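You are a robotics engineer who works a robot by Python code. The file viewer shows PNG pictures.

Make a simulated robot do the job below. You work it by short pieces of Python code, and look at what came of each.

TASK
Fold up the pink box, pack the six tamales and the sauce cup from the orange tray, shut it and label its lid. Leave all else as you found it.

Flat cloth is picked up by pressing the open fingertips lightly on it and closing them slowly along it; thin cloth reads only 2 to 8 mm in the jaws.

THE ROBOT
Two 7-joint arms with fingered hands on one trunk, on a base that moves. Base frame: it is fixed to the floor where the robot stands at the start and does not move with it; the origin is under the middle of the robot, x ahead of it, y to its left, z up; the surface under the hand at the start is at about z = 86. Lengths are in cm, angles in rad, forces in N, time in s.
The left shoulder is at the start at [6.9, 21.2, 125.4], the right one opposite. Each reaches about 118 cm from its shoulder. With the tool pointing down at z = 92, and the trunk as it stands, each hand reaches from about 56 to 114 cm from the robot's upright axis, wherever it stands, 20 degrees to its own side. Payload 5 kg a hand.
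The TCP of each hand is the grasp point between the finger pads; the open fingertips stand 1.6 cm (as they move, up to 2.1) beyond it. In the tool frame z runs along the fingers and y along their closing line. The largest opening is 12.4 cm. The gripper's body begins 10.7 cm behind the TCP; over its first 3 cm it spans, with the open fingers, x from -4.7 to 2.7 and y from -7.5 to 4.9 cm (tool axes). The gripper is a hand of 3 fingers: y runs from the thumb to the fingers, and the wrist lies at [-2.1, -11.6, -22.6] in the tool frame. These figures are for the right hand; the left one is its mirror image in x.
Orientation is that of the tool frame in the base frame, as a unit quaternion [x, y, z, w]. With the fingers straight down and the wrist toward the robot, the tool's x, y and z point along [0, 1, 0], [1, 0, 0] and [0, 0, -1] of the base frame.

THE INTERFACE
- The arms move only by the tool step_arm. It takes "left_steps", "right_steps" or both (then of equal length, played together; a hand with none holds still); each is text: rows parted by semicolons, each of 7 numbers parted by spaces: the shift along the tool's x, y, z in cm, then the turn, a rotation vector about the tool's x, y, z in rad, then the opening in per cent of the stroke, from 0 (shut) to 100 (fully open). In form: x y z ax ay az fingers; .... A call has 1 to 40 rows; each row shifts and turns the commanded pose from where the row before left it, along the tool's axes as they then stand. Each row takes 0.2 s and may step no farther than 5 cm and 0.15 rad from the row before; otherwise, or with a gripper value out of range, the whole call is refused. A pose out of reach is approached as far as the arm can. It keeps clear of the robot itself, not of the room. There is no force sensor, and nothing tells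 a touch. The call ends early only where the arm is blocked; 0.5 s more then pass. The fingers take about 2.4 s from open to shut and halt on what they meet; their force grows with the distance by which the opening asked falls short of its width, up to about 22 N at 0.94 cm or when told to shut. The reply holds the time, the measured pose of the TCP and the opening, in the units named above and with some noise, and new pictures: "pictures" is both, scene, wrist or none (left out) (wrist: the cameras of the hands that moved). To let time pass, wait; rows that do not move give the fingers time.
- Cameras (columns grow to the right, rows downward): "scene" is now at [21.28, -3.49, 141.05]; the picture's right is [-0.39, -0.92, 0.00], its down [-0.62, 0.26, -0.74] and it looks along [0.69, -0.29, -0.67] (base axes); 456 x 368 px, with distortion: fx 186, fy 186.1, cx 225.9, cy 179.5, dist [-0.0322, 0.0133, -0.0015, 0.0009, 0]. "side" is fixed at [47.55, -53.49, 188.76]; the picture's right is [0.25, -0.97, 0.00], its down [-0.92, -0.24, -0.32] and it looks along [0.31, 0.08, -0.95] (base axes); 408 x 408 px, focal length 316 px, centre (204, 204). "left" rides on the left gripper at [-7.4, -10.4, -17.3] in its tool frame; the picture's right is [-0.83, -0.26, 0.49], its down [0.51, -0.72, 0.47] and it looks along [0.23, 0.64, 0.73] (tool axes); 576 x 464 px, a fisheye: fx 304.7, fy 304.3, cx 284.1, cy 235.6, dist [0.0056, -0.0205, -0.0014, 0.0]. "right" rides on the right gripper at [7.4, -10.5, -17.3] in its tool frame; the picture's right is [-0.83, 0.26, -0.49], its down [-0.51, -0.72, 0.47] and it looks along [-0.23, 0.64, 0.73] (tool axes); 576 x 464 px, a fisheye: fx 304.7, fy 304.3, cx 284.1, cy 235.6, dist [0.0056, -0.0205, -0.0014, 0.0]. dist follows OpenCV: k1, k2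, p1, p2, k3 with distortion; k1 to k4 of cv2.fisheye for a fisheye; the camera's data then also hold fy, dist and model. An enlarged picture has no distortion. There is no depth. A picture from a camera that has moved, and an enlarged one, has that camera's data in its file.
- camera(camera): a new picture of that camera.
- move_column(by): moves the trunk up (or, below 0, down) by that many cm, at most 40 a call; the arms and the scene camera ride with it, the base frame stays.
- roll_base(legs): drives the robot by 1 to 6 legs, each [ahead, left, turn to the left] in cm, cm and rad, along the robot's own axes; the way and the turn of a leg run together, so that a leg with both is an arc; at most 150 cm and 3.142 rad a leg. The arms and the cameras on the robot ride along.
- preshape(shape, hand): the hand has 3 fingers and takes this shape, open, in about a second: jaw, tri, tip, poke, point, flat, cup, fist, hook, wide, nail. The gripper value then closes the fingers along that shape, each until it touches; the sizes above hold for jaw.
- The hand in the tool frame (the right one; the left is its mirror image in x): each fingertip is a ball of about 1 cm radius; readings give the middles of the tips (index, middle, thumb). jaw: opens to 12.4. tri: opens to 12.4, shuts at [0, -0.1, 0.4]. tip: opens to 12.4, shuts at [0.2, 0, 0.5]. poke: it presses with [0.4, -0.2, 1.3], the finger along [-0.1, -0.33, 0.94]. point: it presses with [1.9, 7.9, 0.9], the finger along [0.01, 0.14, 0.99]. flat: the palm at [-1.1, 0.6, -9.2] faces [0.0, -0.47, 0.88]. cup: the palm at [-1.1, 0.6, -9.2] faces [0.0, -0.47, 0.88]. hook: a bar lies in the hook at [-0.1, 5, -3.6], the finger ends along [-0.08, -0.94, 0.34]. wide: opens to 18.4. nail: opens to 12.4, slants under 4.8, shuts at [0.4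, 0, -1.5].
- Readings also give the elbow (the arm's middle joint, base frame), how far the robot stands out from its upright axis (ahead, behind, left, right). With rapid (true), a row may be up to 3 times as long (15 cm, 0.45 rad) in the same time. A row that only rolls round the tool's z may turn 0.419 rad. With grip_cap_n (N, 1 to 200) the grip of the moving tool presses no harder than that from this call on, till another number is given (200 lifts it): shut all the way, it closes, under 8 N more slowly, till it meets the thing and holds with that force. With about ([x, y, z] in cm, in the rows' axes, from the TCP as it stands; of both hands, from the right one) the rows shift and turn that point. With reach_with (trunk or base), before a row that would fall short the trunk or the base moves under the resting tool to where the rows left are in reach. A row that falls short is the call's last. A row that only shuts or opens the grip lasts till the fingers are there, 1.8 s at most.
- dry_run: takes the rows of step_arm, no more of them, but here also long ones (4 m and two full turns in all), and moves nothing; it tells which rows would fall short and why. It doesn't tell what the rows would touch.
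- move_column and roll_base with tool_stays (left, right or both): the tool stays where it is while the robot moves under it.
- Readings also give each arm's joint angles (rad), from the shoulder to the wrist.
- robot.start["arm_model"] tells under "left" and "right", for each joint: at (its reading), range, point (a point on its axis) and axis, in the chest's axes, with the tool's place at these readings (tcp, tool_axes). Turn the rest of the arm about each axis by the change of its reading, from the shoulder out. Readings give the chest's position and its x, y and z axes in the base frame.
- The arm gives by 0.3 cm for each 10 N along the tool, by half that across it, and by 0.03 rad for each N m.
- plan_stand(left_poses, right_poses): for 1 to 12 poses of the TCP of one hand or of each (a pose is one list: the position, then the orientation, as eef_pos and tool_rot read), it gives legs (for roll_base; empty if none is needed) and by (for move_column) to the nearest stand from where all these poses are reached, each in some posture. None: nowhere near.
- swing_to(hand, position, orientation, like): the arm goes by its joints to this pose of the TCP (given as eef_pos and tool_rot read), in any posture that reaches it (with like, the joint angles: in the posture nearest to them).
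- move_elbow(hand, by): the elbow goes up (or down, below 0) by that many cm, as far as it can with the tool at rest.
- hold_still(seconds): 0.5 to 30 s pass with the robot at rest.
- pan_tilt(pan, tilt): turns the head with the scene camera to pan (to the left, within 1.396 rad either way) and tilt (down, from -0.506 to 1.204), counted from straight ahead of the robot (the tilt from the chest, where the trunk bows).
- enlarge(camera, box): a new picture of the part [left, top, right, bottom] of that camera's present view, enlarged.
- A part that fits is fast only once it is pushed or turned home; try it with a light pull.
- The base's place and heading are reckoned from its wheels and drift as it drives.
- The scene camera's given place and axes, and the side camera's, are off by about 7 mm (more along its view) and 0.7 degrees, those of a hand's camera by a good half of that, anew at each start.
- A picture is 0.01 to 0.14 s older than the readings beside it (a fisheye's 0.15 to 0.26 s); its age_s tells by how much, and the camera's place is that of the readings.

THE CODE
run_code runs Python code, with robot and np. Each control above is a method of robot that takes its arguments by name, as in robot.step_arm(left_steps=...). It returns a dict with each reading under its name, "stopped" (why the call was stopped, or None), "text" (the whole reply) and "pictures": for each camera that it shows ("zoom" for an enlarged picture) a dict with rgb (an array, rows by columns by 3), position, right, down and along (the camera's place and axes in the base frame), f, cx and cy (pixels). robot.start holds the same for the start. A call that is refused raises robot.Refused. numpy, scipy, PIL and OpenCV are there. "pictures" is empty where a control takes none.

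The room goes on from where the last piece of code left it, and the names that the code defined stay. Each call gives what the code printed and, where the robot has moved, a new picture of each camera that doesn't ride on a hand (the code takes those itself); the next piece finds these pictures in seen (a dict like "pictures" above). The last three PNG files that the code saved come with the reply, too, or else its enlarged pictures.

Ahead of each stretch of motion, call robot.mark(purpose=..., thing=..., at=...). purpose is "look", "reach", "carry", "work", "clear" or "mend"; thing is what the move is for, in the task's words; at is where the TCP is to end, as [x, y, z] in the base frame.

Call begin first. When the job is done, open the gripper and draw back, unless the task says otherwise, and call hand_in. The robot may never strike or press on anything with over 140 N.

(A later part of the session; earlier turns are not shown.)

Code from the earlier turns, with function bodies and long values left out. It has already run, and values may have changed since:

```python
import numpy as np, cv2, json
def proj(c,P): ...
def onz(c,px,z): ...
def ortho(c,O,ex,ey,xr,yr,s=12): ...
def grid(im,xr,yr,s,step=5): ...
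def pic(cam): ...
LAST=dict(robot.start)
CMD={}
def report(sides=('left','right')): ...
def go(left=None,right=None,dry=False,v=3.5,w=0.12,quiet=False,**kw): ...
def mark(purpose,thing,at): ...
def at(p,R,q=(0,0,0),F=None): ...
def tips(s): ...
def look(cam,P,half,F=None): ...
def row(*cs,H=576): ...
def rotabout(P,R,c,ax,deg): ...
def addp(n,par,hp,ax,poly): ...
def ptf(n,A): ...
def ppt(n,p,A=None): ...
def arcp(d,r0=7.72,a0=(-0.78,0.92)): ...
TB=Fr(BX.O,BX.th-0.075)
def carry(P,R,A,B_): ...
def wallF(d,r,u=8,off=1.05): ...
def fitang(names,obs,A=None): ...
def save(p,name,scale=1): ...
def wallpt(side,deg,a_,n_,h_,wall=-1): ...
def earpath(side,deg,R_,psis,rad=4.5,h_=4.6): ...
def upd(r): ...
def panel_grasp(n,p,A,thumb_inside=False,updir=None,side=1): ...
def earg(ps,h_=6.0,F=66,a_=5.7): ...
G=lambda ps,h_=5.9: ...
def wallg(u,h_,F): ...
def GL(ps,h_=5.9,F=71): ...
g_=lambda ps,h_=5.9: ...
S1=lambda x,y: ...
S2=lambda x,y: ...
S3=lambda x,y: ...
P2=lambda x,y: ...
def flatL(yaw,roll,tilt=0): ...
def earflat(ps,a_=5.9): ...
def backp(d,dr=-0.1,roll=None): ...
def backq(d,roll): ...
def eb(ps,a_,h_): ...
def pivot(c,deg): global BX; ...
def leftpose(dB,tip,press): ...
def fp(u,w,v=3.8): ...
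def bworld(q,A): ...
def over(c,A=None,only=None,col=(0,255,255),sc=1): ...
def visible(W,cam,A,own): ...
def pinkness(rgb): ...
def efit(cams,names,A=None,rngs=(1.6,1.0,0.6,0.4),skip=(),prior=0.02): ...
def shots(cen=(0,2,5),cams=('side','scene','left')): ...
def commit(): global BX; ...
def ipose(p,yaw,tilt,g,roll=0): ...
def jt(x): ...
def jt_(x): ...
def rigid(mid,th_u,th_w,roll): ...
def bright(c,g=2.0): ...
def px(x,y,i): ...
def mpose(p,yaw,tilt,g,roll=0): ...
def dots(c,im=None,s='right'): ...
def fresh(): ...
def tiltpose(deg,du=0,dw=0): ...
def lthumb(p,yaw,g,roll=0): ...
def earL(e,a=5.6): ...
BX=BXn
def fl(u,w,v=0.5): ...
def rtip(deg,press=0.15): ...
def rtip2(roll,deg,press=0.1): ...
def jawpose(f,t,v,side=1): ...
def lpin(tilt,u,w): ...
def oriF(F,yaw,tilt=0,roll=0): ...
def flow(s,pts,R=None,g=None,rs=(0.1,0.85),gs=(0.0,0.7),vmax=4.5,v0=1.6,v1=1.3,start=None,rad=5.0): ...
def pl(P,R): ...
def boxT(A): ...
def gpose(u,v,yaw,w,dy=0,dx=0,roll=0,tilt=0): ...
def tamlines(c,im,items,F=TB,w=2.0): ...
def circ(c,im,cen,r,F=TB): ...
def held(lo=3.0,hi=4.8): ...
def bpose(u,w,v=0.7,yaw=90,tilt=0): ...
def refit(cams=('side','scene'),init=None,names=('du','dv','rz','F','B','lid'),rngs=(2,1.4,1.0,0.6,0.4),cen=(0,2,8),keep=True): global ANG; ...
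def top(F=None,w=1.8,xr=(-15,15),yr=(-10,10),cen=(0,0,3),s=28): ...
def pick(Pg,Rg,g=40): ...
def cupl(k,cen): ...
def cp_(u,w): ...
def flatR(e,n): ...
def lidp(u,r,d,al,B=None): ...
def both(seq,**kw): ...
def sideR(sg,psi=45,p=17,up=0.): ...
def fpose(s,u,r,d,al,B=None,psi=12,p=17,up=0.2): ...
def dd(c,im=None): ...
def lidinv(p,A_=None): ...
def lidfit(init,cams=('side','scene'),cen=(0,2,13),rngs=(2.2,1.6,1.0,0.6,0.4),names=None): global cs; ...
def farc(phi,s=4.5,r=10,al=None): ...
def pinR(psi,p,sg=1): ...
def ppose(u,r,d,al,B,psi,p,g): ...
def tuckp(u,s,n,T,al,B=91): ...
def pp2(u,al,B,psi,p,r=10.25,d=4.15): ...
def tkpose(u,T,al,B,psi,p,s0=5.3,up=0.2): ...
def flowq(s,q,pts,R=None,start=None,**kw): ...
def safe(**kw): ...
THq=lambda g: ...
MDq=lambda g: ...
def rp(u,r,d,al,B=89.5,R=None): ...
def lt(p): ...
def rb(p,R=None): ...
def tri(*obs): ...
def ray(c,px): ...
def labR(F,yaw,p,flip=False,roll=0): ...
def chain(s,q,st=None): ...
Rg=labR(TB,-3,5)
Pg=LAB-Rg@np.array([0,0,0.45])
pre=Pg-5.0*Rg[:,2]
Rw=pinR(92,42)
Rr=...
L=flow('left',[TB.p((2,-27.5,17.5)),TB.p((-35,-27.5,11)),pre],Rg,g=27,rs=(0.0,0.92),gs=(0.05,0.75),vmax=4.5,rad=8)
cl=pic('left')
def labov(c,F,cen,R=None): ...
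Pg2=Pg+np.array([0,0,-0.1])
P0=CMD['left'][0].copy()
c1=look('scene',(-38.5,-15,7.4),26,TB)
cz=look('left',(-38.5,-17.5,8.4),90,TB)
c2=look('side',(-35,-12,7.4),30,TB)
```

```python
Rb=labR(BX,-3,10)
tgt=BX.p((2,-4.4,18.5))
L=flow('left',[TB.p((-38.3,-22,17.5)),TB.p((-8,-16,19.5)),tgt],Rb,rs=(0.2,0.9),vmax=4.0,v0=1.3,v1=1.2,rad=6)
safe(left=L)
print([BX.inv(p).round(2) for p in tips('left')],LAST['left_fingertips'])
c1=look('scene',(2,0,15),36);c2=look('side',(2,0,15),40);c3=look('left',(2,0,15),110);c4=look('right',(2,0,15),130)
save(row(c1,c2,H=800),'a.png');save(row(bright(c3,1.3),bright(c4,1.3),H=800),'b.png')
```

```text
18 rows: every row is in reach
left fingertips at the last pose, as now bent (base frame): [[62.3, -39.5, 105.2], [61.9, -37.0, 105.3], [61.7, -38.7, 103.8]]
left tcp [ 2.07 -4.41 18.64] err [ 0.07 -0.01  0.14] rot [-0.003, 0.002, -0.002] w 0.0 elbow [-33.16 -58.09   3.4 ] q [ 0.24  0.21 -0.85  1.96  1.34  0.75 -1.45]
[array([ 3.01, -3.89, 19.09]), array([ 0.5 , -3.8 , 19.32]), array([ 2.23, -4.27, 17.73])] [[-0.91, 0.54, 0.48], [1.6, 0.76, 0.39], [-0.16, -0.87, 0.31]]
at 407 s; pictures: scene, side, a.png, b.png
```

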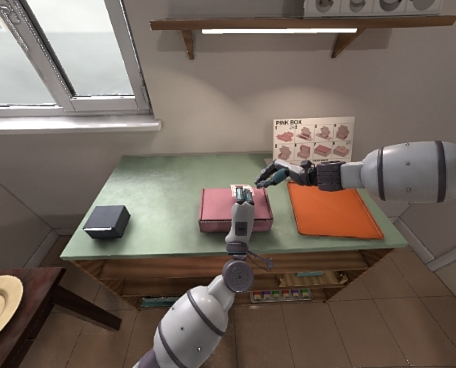

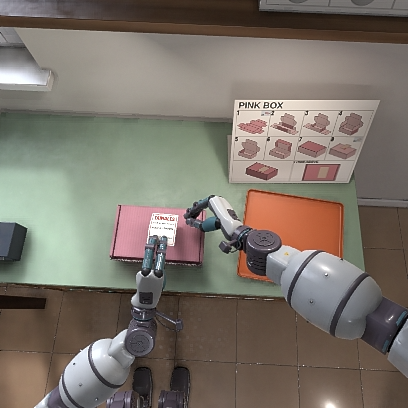

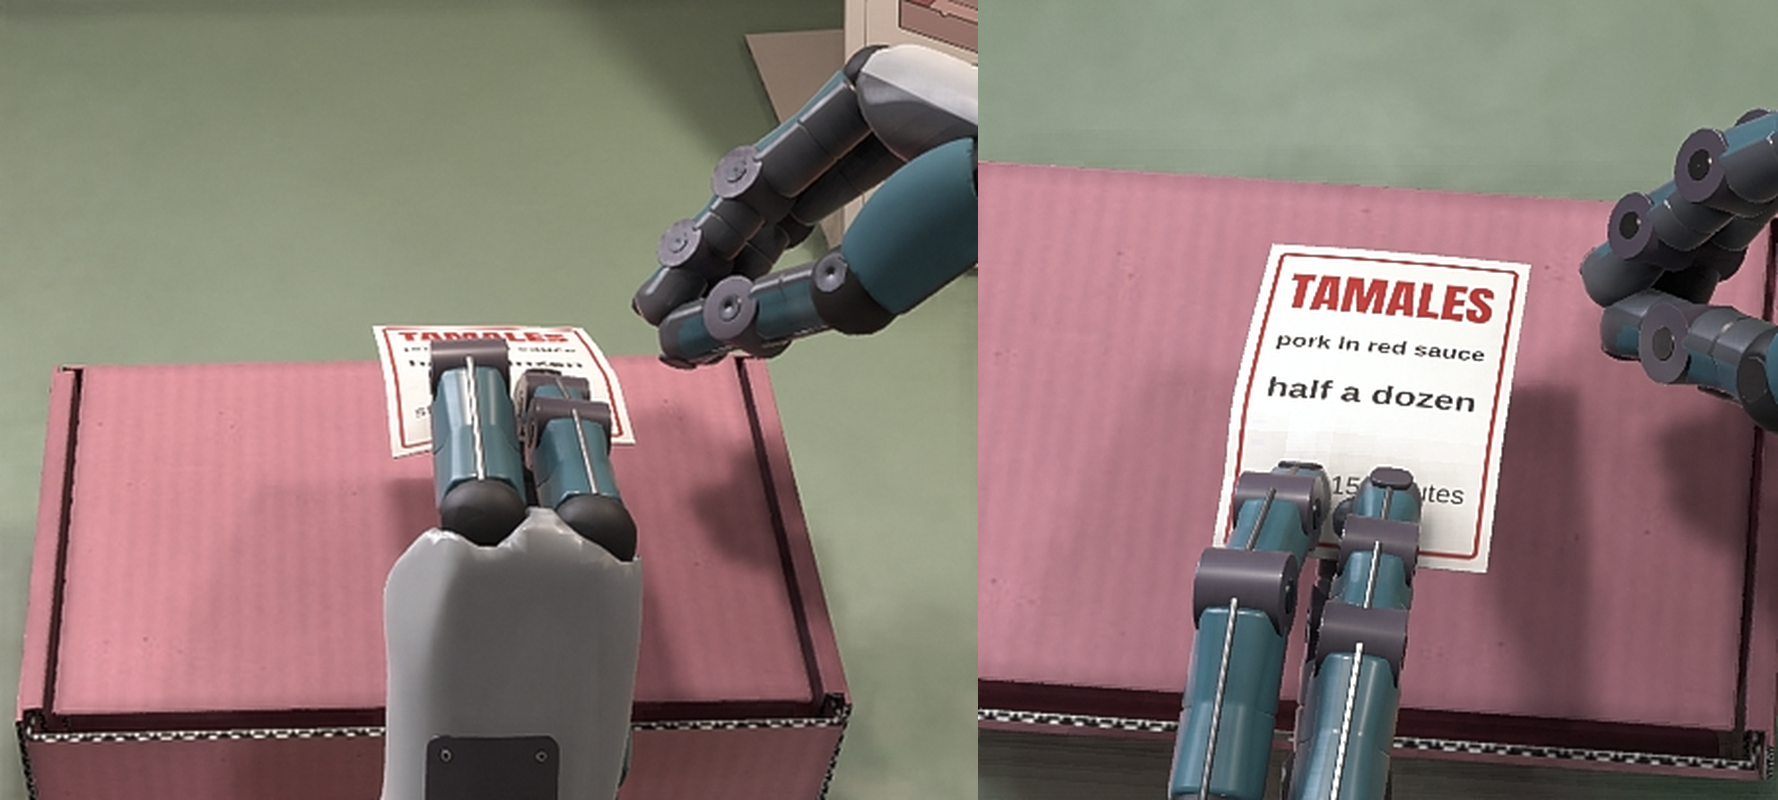

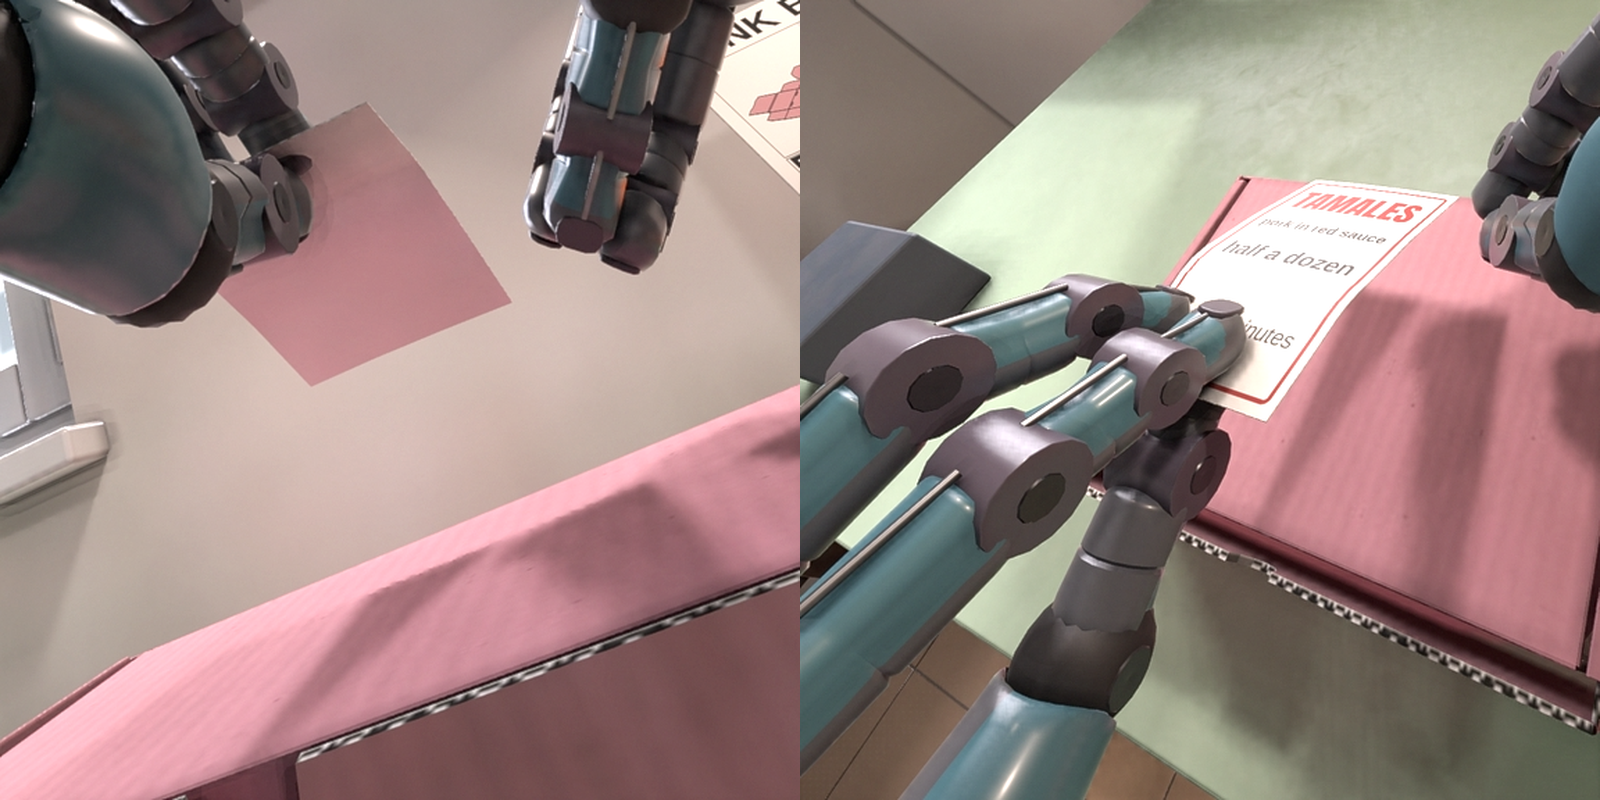

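```python
s1,s2,s3=800/373,800/408,800/576
ob=dict(FL=[(c1,(373,325),s1),(c2,(294,244),s2),(c3,(311,386),s3),(c4,(512,180),s3)],
        FR=[(c1,(583,327),s1),(c2,(552,265),s2),(c3,(511,301),s3),(c4,(659,197),s3)],
        NR=[(c1,(635,443),s1),(c2,(508,573),s2),(c3,(367,103),s3),(c4,(466,421),s3)])
LC={}
for k,o in ob.items():
    P,res=tri(*[(c,np.array(p)/s) for c,p,s in o]);LC[k]=BX.inv(P);print(k,LC[k].round(2),res)
print('lid scene',[BX.inv(onz(c1,np.array(p)/s1,86.12+8.45)).round(2).tolist() for p in ((82,367),(736,356),(53,711),(812,701))])
print('lid side FR',BX.inv(onz(c2,np.array((1733-978,728))/s2,86.12+8.45)).round(2))
cs2=look('side',(0,0,8.4),60)
save(grid(ortho(cs2,BX.p((0,0,8.45)),BX.R[:,0],BX.R[:,1],(-16,16),(-11,11),s=30),(-16,16),(-11,11),30,step=2),'a.png')
```

```text
FL [-1.82  4.75 14.11] [array([-1. , -1.3]), array([-1.7, -1.4]), array([ 0.4, -3. ]), array([1.9, 3.9])]
FR [ 5.78  4.74 13.85] [array([-1.3, -1.5]), array([-1.2, -2.3]), array([ 2.1, -2.4]), array([0.3, 4.7])]
NR [ 5.84 -5.35 18.51] [array([-1.6, -0.3]), array([-1.4, -1.7]), array([ 3.7, -2.6]), array([-0.2,  3.9])]
lid scene [[-12.94, 8.35, 8.45], [12.76, 8.28, 8.45], [-12.89, -7.77, 8.45], [12.53, -8.02, 8.45]]
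lid side FR [12.62 -7.7   8.45]
at 407 s; pictures: a.png
```

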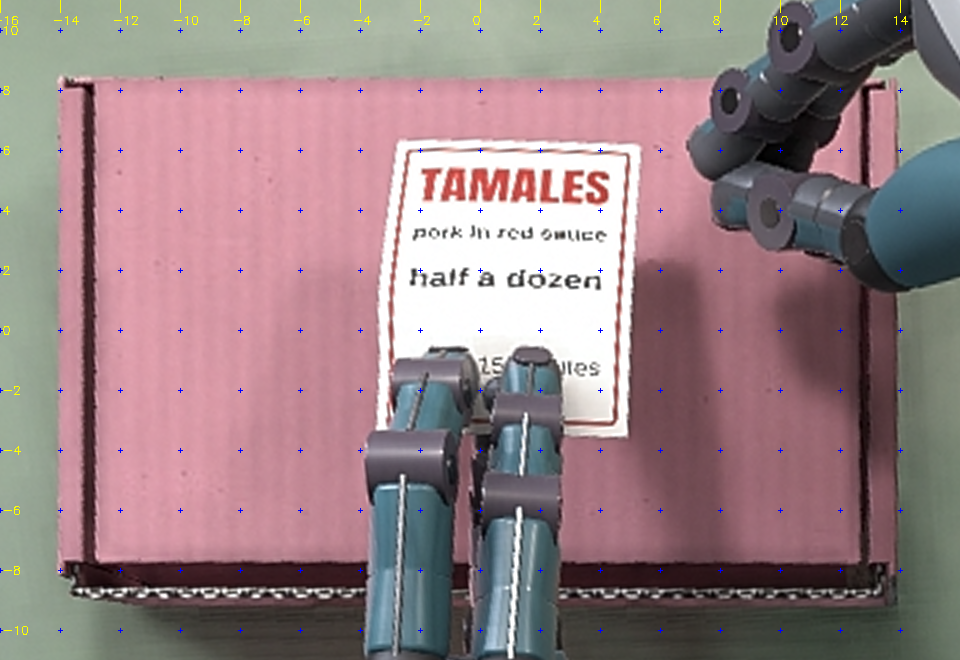

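```python
Rb=labR(BX,-3,12)
L=flow('left',[BX.p((1.9,-3.1,15.5)),BX.p((1.88,-3.1,13.2)),BX.p((1.88,-3.2,12.7))],Rb,vmax=1.6,v0=1.2,v1=0.5,rad=1.5)
def rq(p,R=None): R=Rw if R is None else R;return at(np.array(p,float),R,MDq(0)),R,0,1
Rr=[(*CMD['right'],1)]*(len(L)-2)+flow('right',[rq((4,4.8,13.2))[0],rq((2.0,4.8,11.8))[0]],Rw,vmax=2.2,v0=1.4,v1=0.9,rad=2)
mark('carry','label',L[-1][0])
safe(left=L,right=Rr)
def topl(w=8.45):
    c=look('side',(0,0,8.4),60);return grid(ortho(c,BX.p((0,0,w)),BX.R[:,0],BX.R[:,1],(-16,16),(-11,11),s=30),(-16,16),(-11,11),30,step=2)
save(topl(),'a.png');c3=look('left',(2,0,10),110);c4=look('right',(2,0,10),130)
save(row(bright(c3,1.3),bright(c4,1.1),H=800),'b.png')
```

```text
8 rows: every row is in reach
left fingertips at the last pose, as now bent (base frame): [[63.4, -39.1, 99.4], [63.0, -36.7, 99.6], [62.8, -38.4, 98.0]]
right fingertips at the last pose, as now bent (base frame): [[69.8, -35.2, 99.6], [69.8, -37.0, 98.1], [68.8, -36.3, 99.1]]
left tcp [ 2.03 -3.28 12.84] err [ 0.15 -0.08  0.14] rot [-0.001, 0.001, -0.003] w 0.0 elbow [-33.95 -57.62   3.31] q [ 0.25  0.22 -0.87  1.85  1.29  0.79 -1.34]
right tcp [ 1.39  3.66 13.23] err [ 0.06 -0.12 -0.09] rot [-0.003, 0.004, 0.006] w 0.02 elbow [ 53.05 -28.01  47.26] q [ 1.72  0.99 -2.06  1.95  0.2  -0.25  2.35]
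at 409 s; pictures: scene, side, a.png, b.png
```

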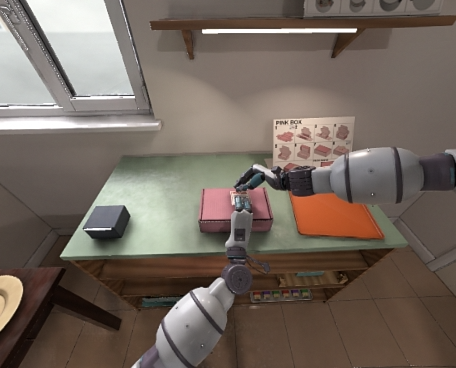

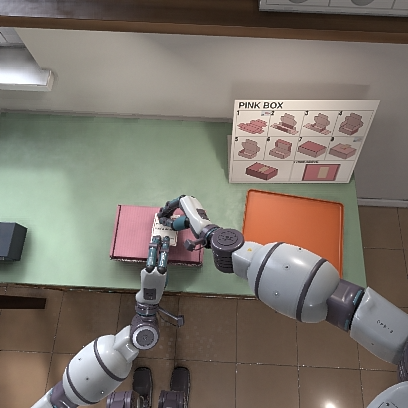

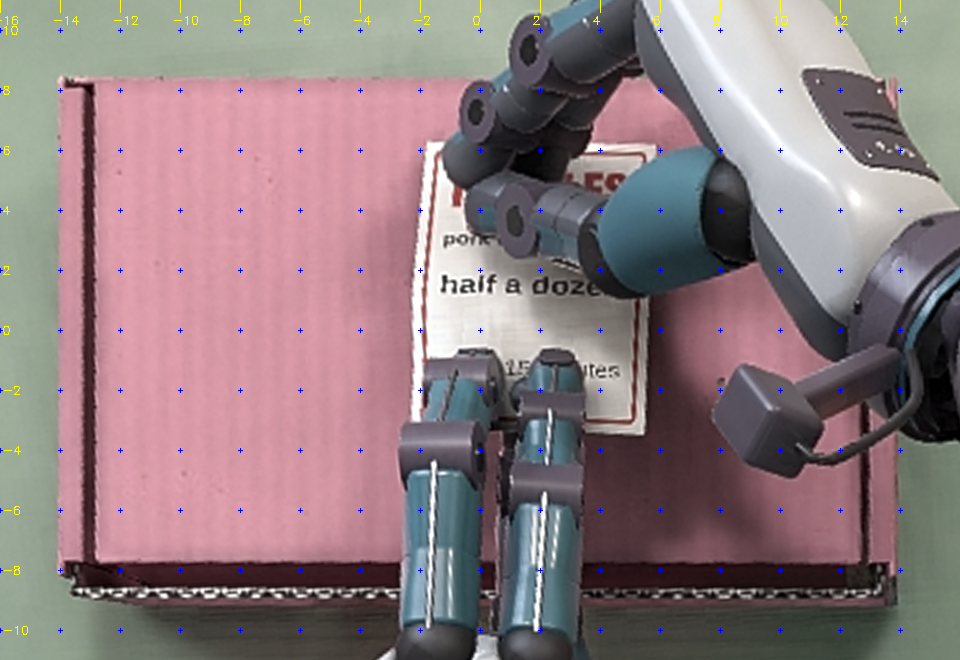

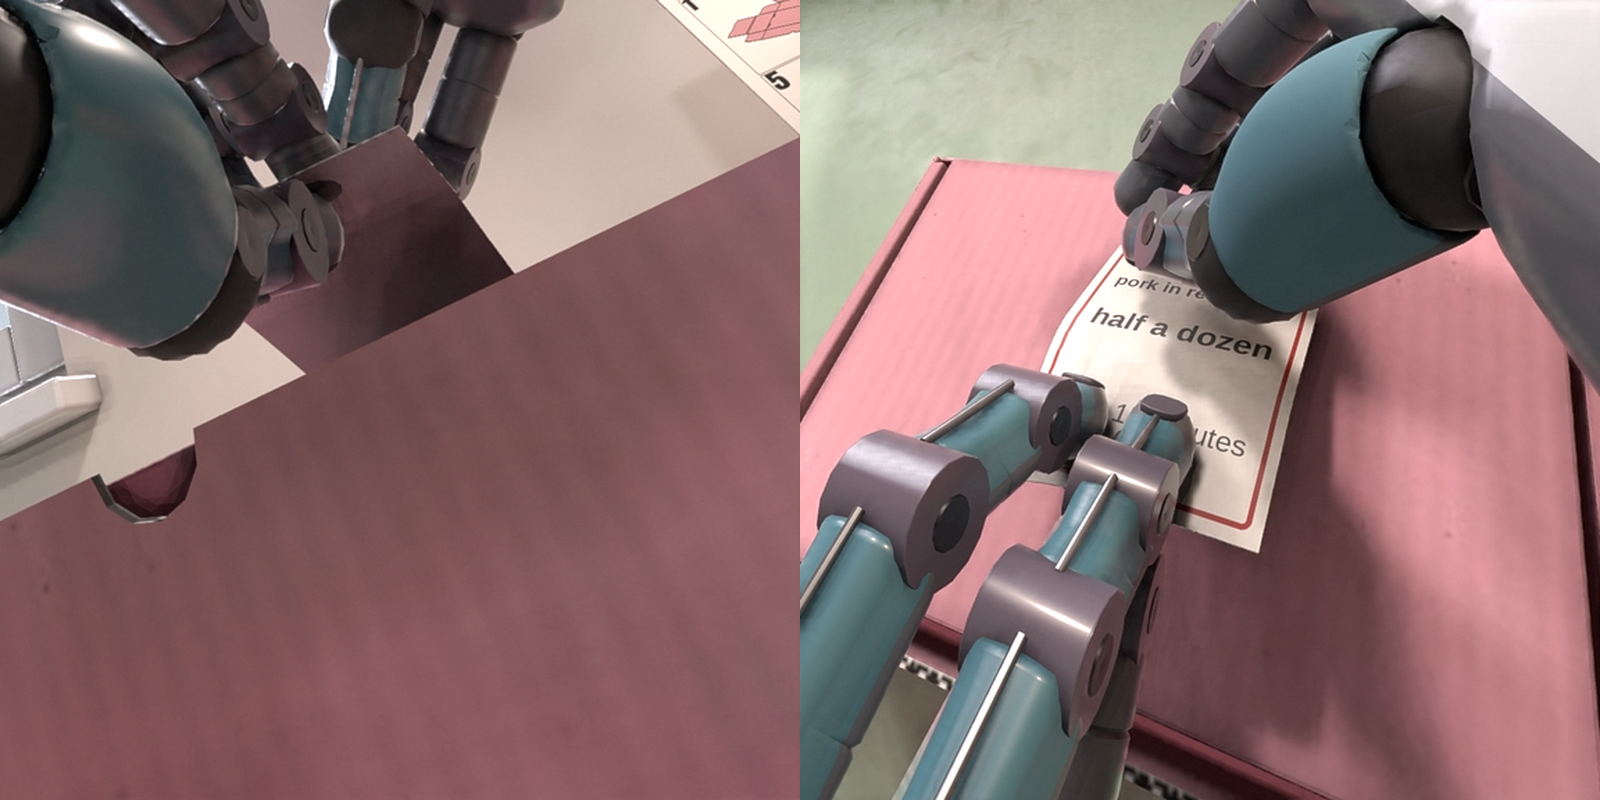

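```python
Rr=[rq((2.0,4.8,w)) for w in (10.9,10.1,9.5,9.1,8.85)]
P0=CMD['left'][0].copy()
L=[(P0+BX.R@np.array([0,0.04*i,0]),Rb,0,1) for i in range(1,6)]
mark('work','label',Rr[-1][0])
go(left=L,right=Rr);print([BX.inv(p).round(2) for p in tips('right')])
P0=CMD['left'][0].copy()
mark('clear','label',P0+BX.R@np.array([0,-6,1.5]))
go(left=[(None,None,11,1)]+[(P0+BX.R@np.array(d),Rb,g,1) for d,g in (((0,-0.8,0.15),13),((0,-2.0,0.3),15),((0,-3.6,0.6),15),((0,-5.5,1.0),15))])
save(topl(),'a.png');c3=look('scene',(2,0,10),36);c4=look('right',(2,0,10),130)
save(row(bright(c3,1.2),bright(c4,1.1),H=800),'b.png')
```

```text
left tcp [ 2.14 -2.95 12.61] err [ 0.26  0.05 -0.09] rot [-0.002, 0.0, -0.002] w 0.0 elbow [-33.49 -57.81   3.27] q [ 0.25  0.22 -0.86  1.84  1.29  0.79 -1.33]
right tcp [ 1.15  3.76 10.75] err [-0.19 -0.02  0.38] rot [-0.001, 0.006, 0.007] w 0.02 elbow [ 52.75 -28.43  45.28] q [ 1.62  0.98 -2.    1.92  0.15 -0.24  2.35]
[array([ 0.18,  4.36, 11.03]), array([2.  , 3.96, 9.53]), array([ 0.9 ,  3.1 , 10.59])]
left tcp [ 2.   -8.55 13.72] err [ 0.12 -0.05  0.02] rot [-0.0, 0.002, -0.002] w 1.82 elbow [-34.71 -61.7    3.35] q [ 0.17  0.25 -0.89  1.95  1.27  0.81 -1.39]
at 413 s; pictures: scene, side, a.png, b.png
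```

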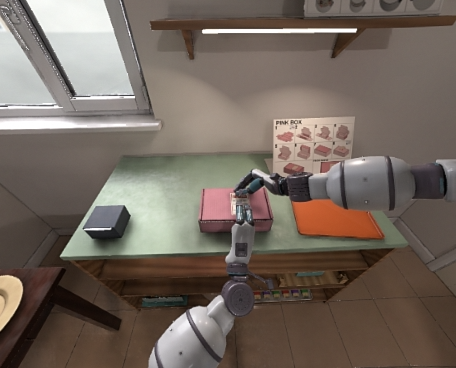

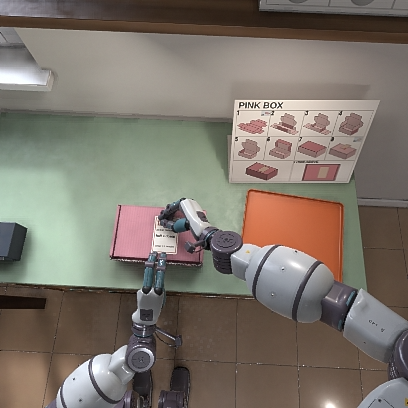

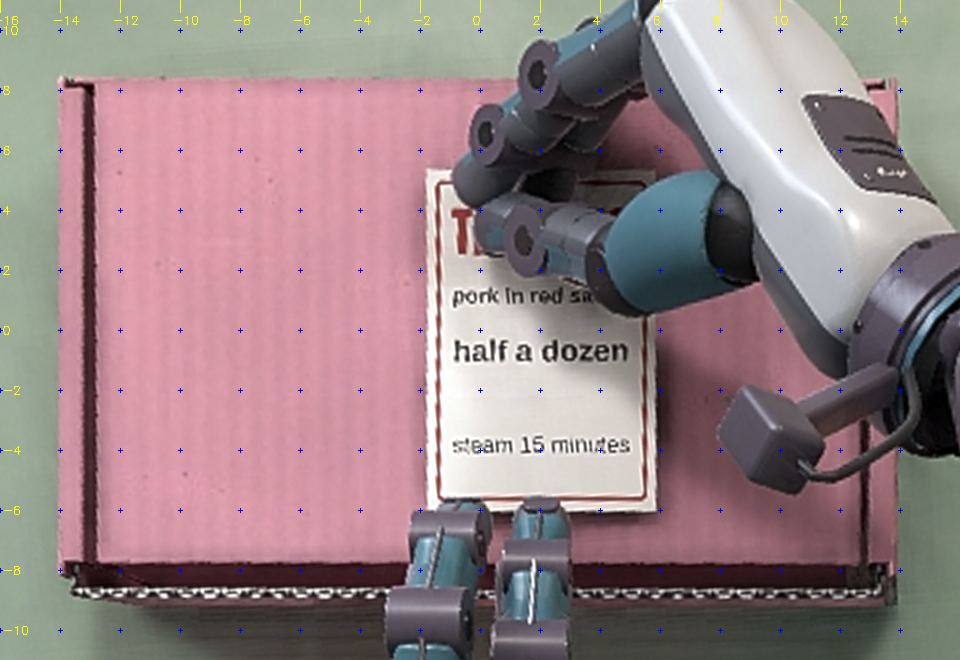

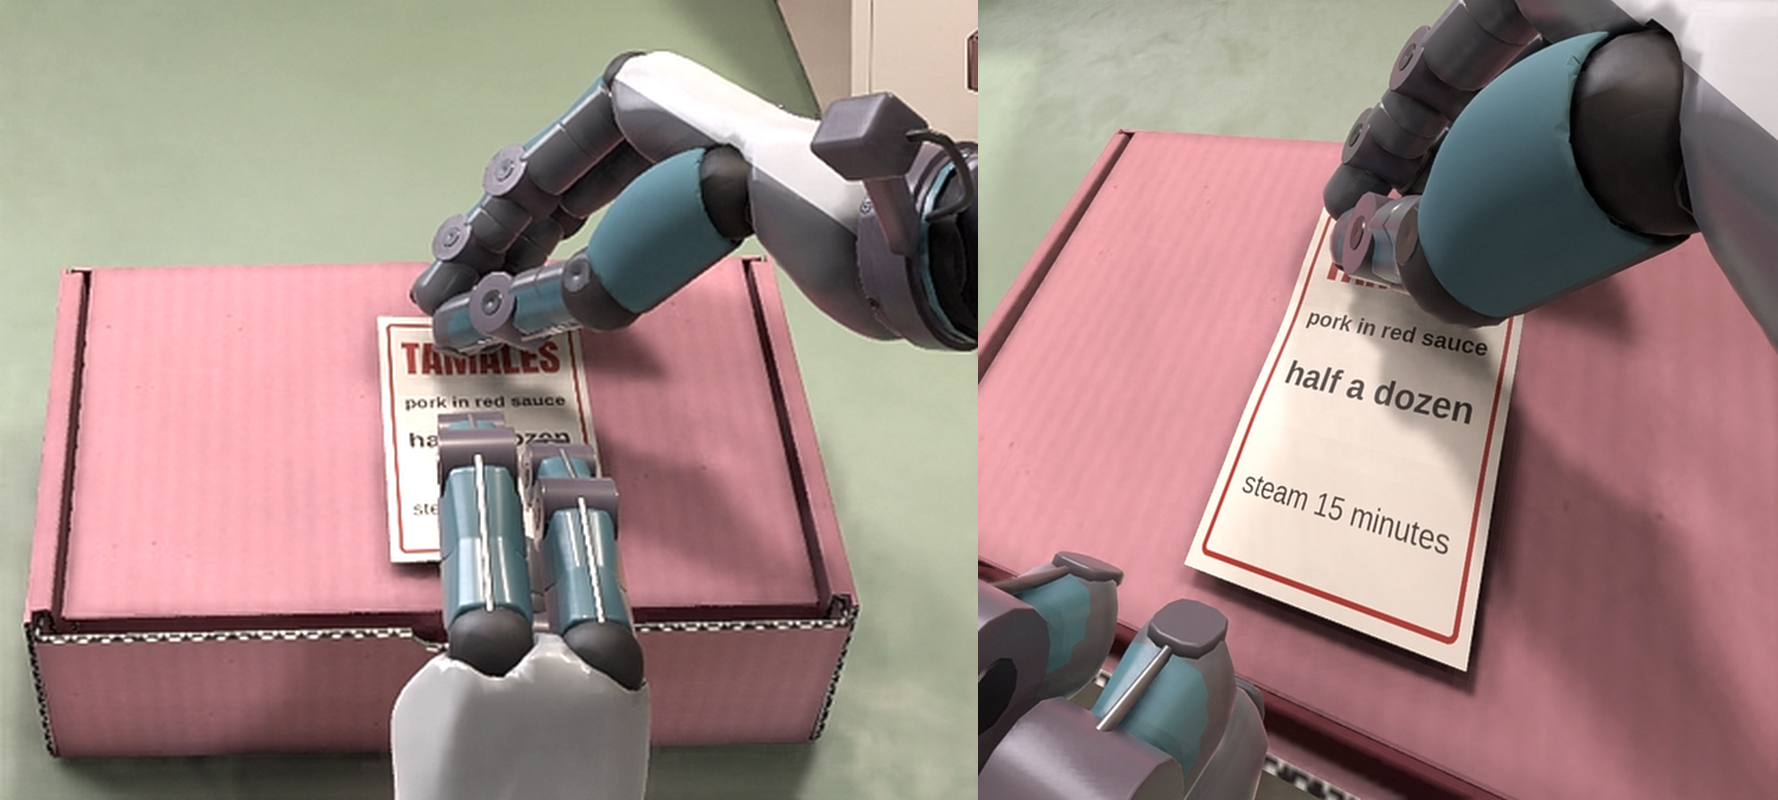

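```python
Rr=[];v0=4.8
for v1,wl in ((2.5,8.8),(0.3,8.75),(-1.9,8.7),(-4.2,8.65)):
    Rr+=[rq((2.0,v_,w_)) for v_,w_ in ((v0,9.8),(v0-0.7,10.6),(v1+0.15,10.3),(v1,9.4),(v1,wl),(v1,wl))];v0=v1
L=flow('left',[BX.p((0,-15,15.5)),BX.p((-17,-19,20))],labR(BX,-8,22),g=60,gs=(0.3,1),vmax=3.0,v0=1.4,v1=1.0)
mark('work','label',Rr[-1][0])
safe(left=L,right=Rr);print([BX.inv(p).round(2) for p in tips('right')])
save(topl(),'a.png');c3=look('scene',(2,0,10),36);c4=look('left',(2,-2,8.5),70)
save(row(bright(c3,1.2),bright(c4,1.3),H=800),'b.png')
```

```text
24 rows: every row is in reach
left fingertips at the last pose, as now bent (base frame): [[44.8, -23.6, 107.9], [44.7, -21.2, 107.9], [43.2, -22.8, 104.3]]
right fingertips at the last pose, as now bent (base frame): [[61.0, -37.0, 96.5], [60.9, -38.9, 95.0], [59.8, -38.0, 96.0]]
left tcp [-16.99 -18.69  20.35] err [0.01 0.31 0.35] rot [-0.002, 0.004, -0.004] w 7.21 elbow [-54.71 -73.59  14.29] q [-0.13  0.72 -0.61  2.46  1.72  0.69 -1.53]
right tcp [ 1.27 -5.26 10.45] err [-0.06 -0.04  0.28] rot [0.002, 0.006, 0.006] w 0.02 elbow [ 56.11 -32.9   43.53] q [ 1.53  1.1  -1.95  2.13  0.04 -0.37  2.37]
[array([ 0.31, -4.66, 10.73]), array([ 2.13, -5.05,  9.23]), array([ 1.06, -5.83, 10.22])]
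at 418 s; pictures: scene, side, a.png, b.png
```

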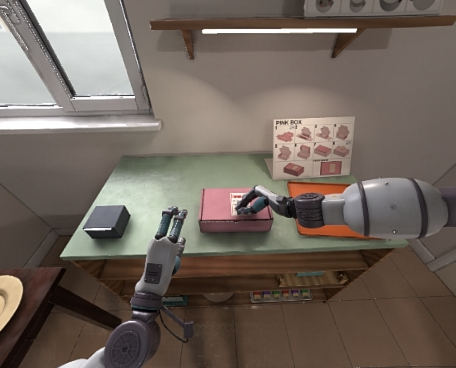

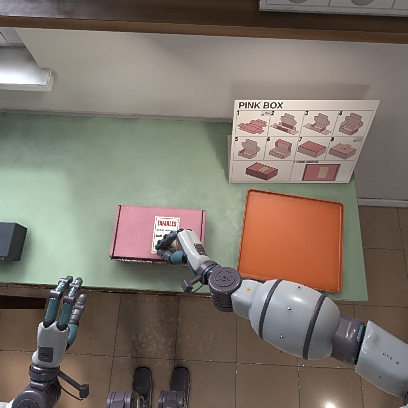

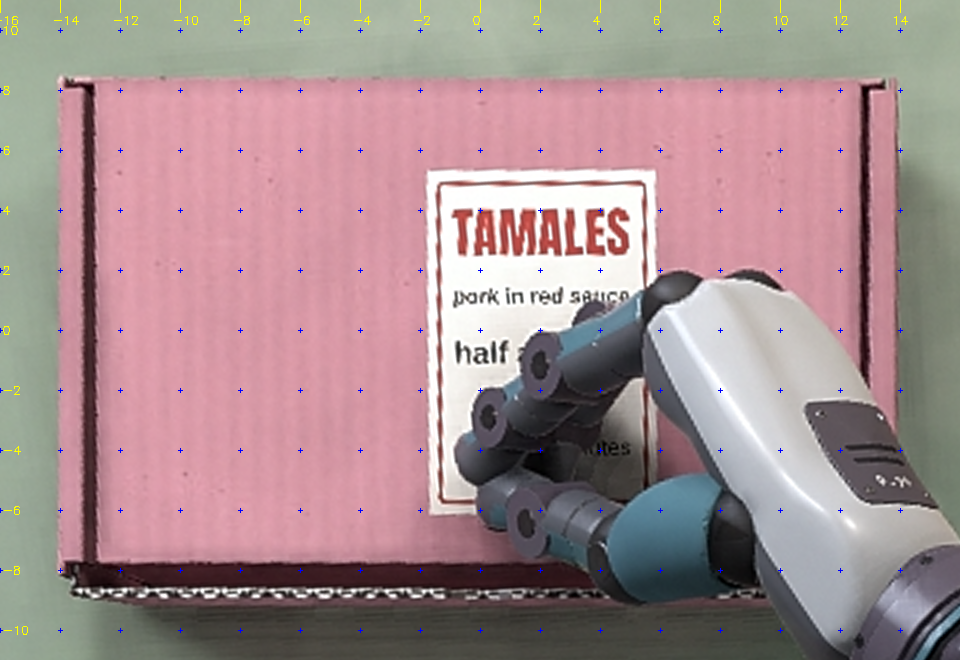

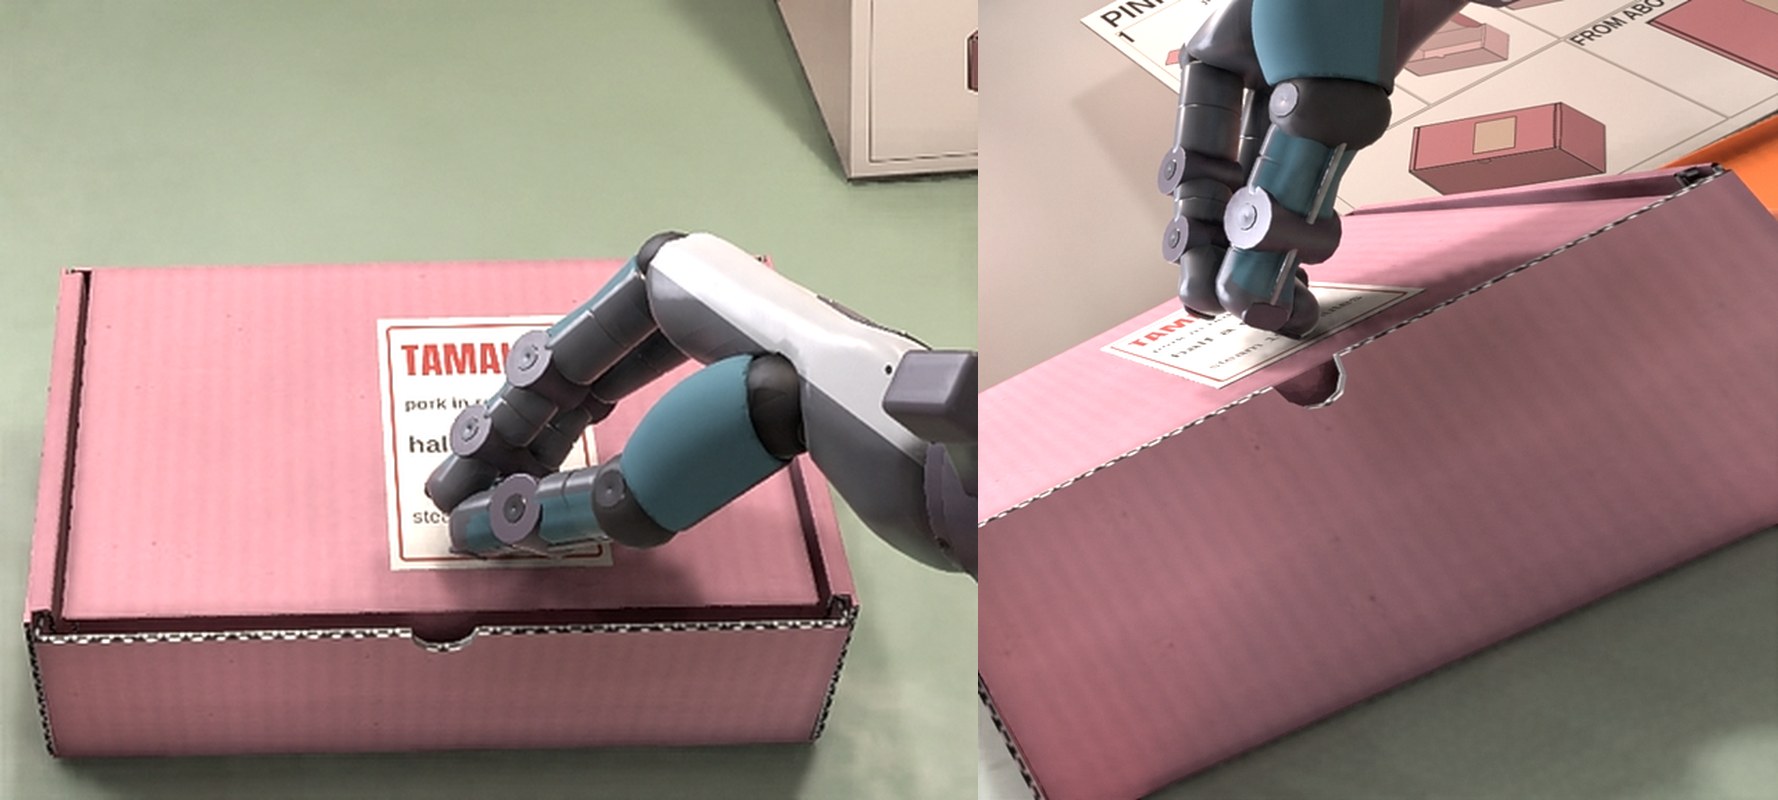

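```python
fin=at(np.array([20,-12,22.]),Rw,MDq(0))
mark('clear','label',fin)
go(right=[rq((2.0,-4.2,9.7)),rq((2.1,-4.25,11.2)),rq((2.9,-4.5,13.2))])
save(topl(),'a.png');c3=look('left',(2,-5.5,8.5),36);c4=look('right',(2,-1,8.5),120);c5=look('scene',(2,-1,8.5),20)
save(row(bright(c3,1.3),bright(c4,1.1),bright(c5,1.1),H=640),'b.png')
save(row(bright(look('left',(-12,-7,8.5),50),1.3),bright(look('left',(12,-7,8.5),40),1.3),H=700),'c.png')
```

```text
right tcp [ 2.22 -5.62 14.62] err [-0.01 -0.1  -0.1 ] rot [0.001, 0.005, 0.004] w 0.02 elbow [ 57.32 -34.08  46.75] q [ 1.67  1.13 -2.03  2.19  0.15 -0.37  2.32]
at 419 s; pictures: scene, side, a.png, b.png, c.png
```

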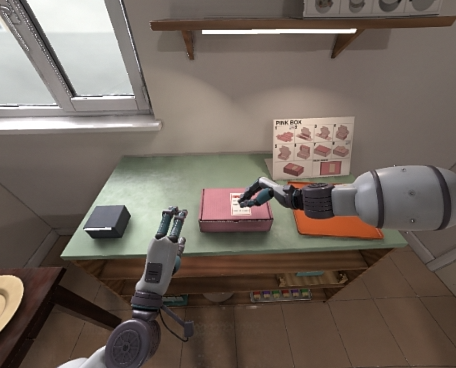

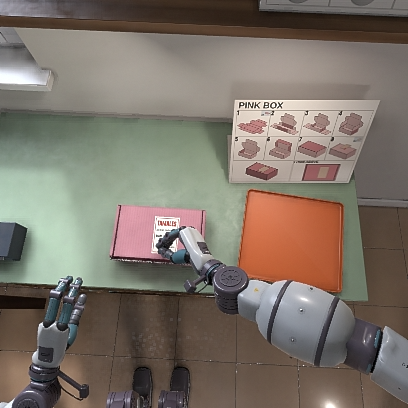

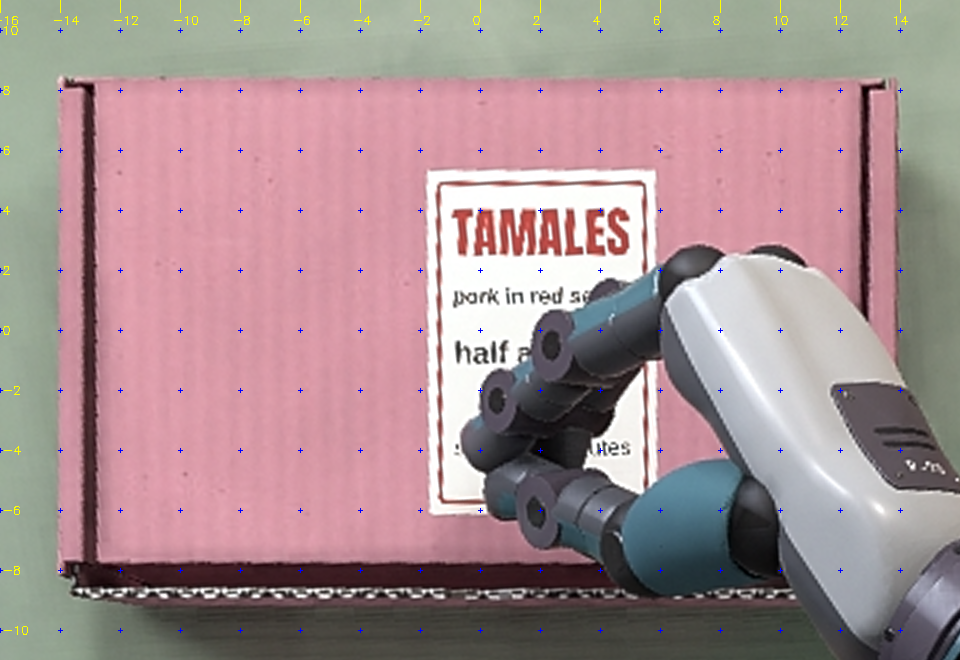

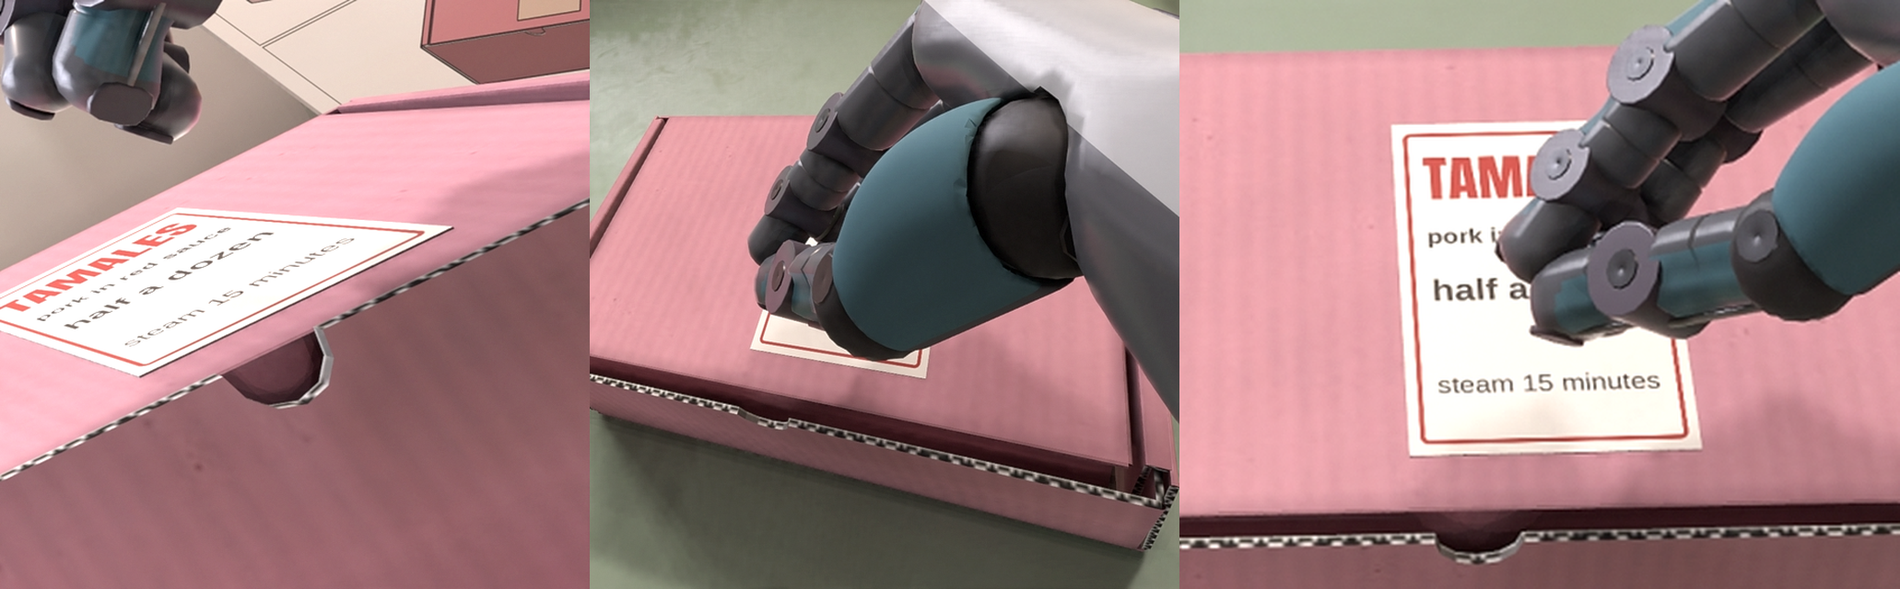

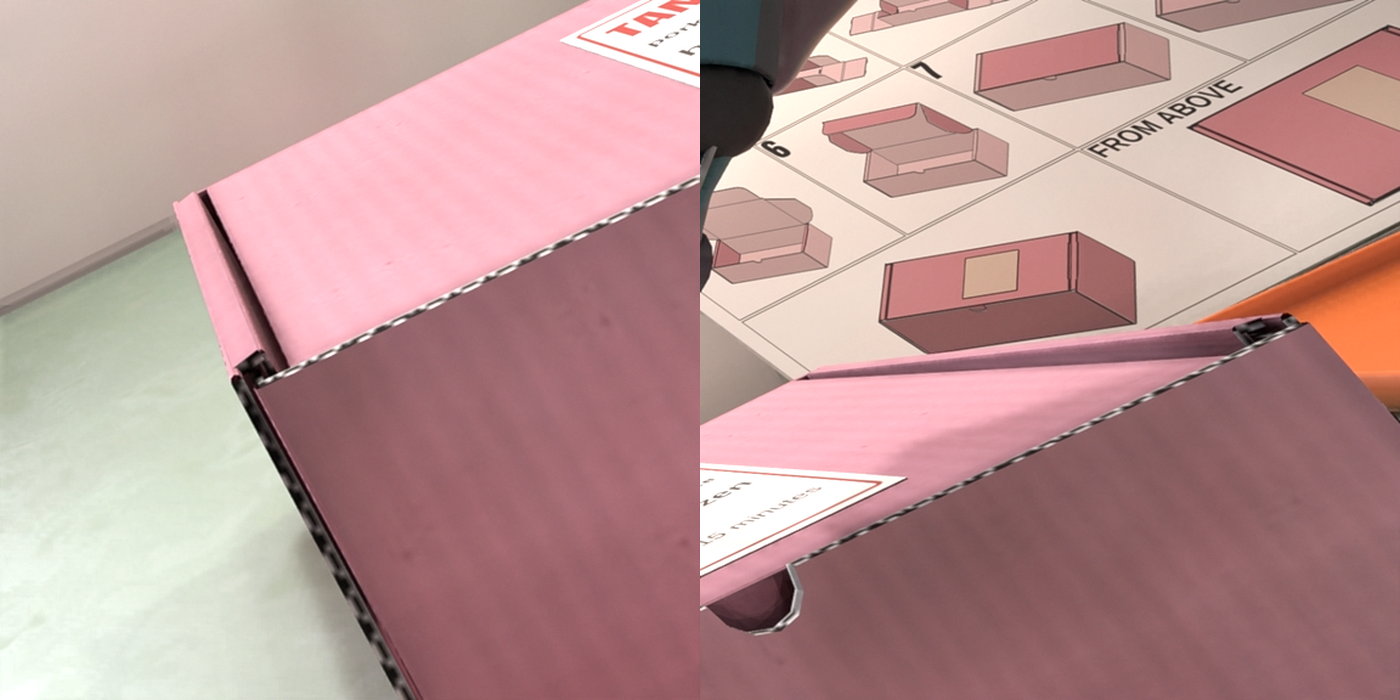

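```python
Rf=pinR(75,35)
Rr=flow('right',[BX.p((9,-8,20)),BX.p((24,-13,24))],Rf,g=100,gs=(0.1,0.9),vmax=3.2,v0=1.6,v1=1.0)
L=[(*CMD['left'][:2],100,1)]*len(Rr)
mark('clear','pink box',Rr[-1][0])
safe(left=L,right=Rr)
r=upd(robot.hold_still(seconds=2.0));report()
save(topl(),'a.png')
st=robot.start['pictures']['side'];cn=pic('side')
df=np.abs(st['rgb'].astype(int)-cn['rgb'].astype(int)).clip(0,85).astype(np.uint8)*3
save(row(st,cn,df,H=630),'b.png')
save(row(look('scene',(0,-2,6),50),bright(look('left',(0,-4,5),120),1.2),H=750),'c.png')
```

```text
10 rows: every row is in reach
left fingertips at the last pose, as now bent (base frame): [[45.9, -23.6, 110.5], [45.7, -21.1, 110.5], [42.2, -22.9, 101.7]]
right fingertips at the last pose, as now bent (base frame): [[58.2, -61.0, 110.4], [57.7, -62.5, 108.7], [56.9, -61.6, 109.9]]
left tcp [-16.98 -18.65  20.38] err [0.02 0.35 0.38] rot [-0.003, 0.003, -0.005] w 11.77 elbow [-55.47 -73.54  14.26] q [-0.13  0.72 -0.61  2.46  1.72  0.69 -1.53]
right tcp [ 24.11 -13.08  23.99] err [ 0.11 -0.08 -0.01] rot [-0.004, -0.002, 0.002] w 5.24 elbow [ 64.62 -63.    49.95] q [ 1.63  1.78 -1.89  2.38  0.62 -0.21  1.87]
left tcp [-16.98 -18.65  20.38] err [0.02 0.35 0.38] rot [-0.003, 0.003, -0.005] w 11.77 elbow [-55.47 -73.54  14.26] q [-0.13  0.72 -0.61  2.46  1.72  0.69 -1.53]
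right tcp [ 24.08 -13.06  23.95] err [ 0.08 -0.06 -0.05] rot [-0.005, 0.0, 0.001] w 11.67 elbow [ 64.28 -63.15  49.97] q [ 1.63  1.78 -1.89  2.38  0.62 -0.21  1.87]
at 430 s; pictures: scene, side, a.png, b.png, c.png
```

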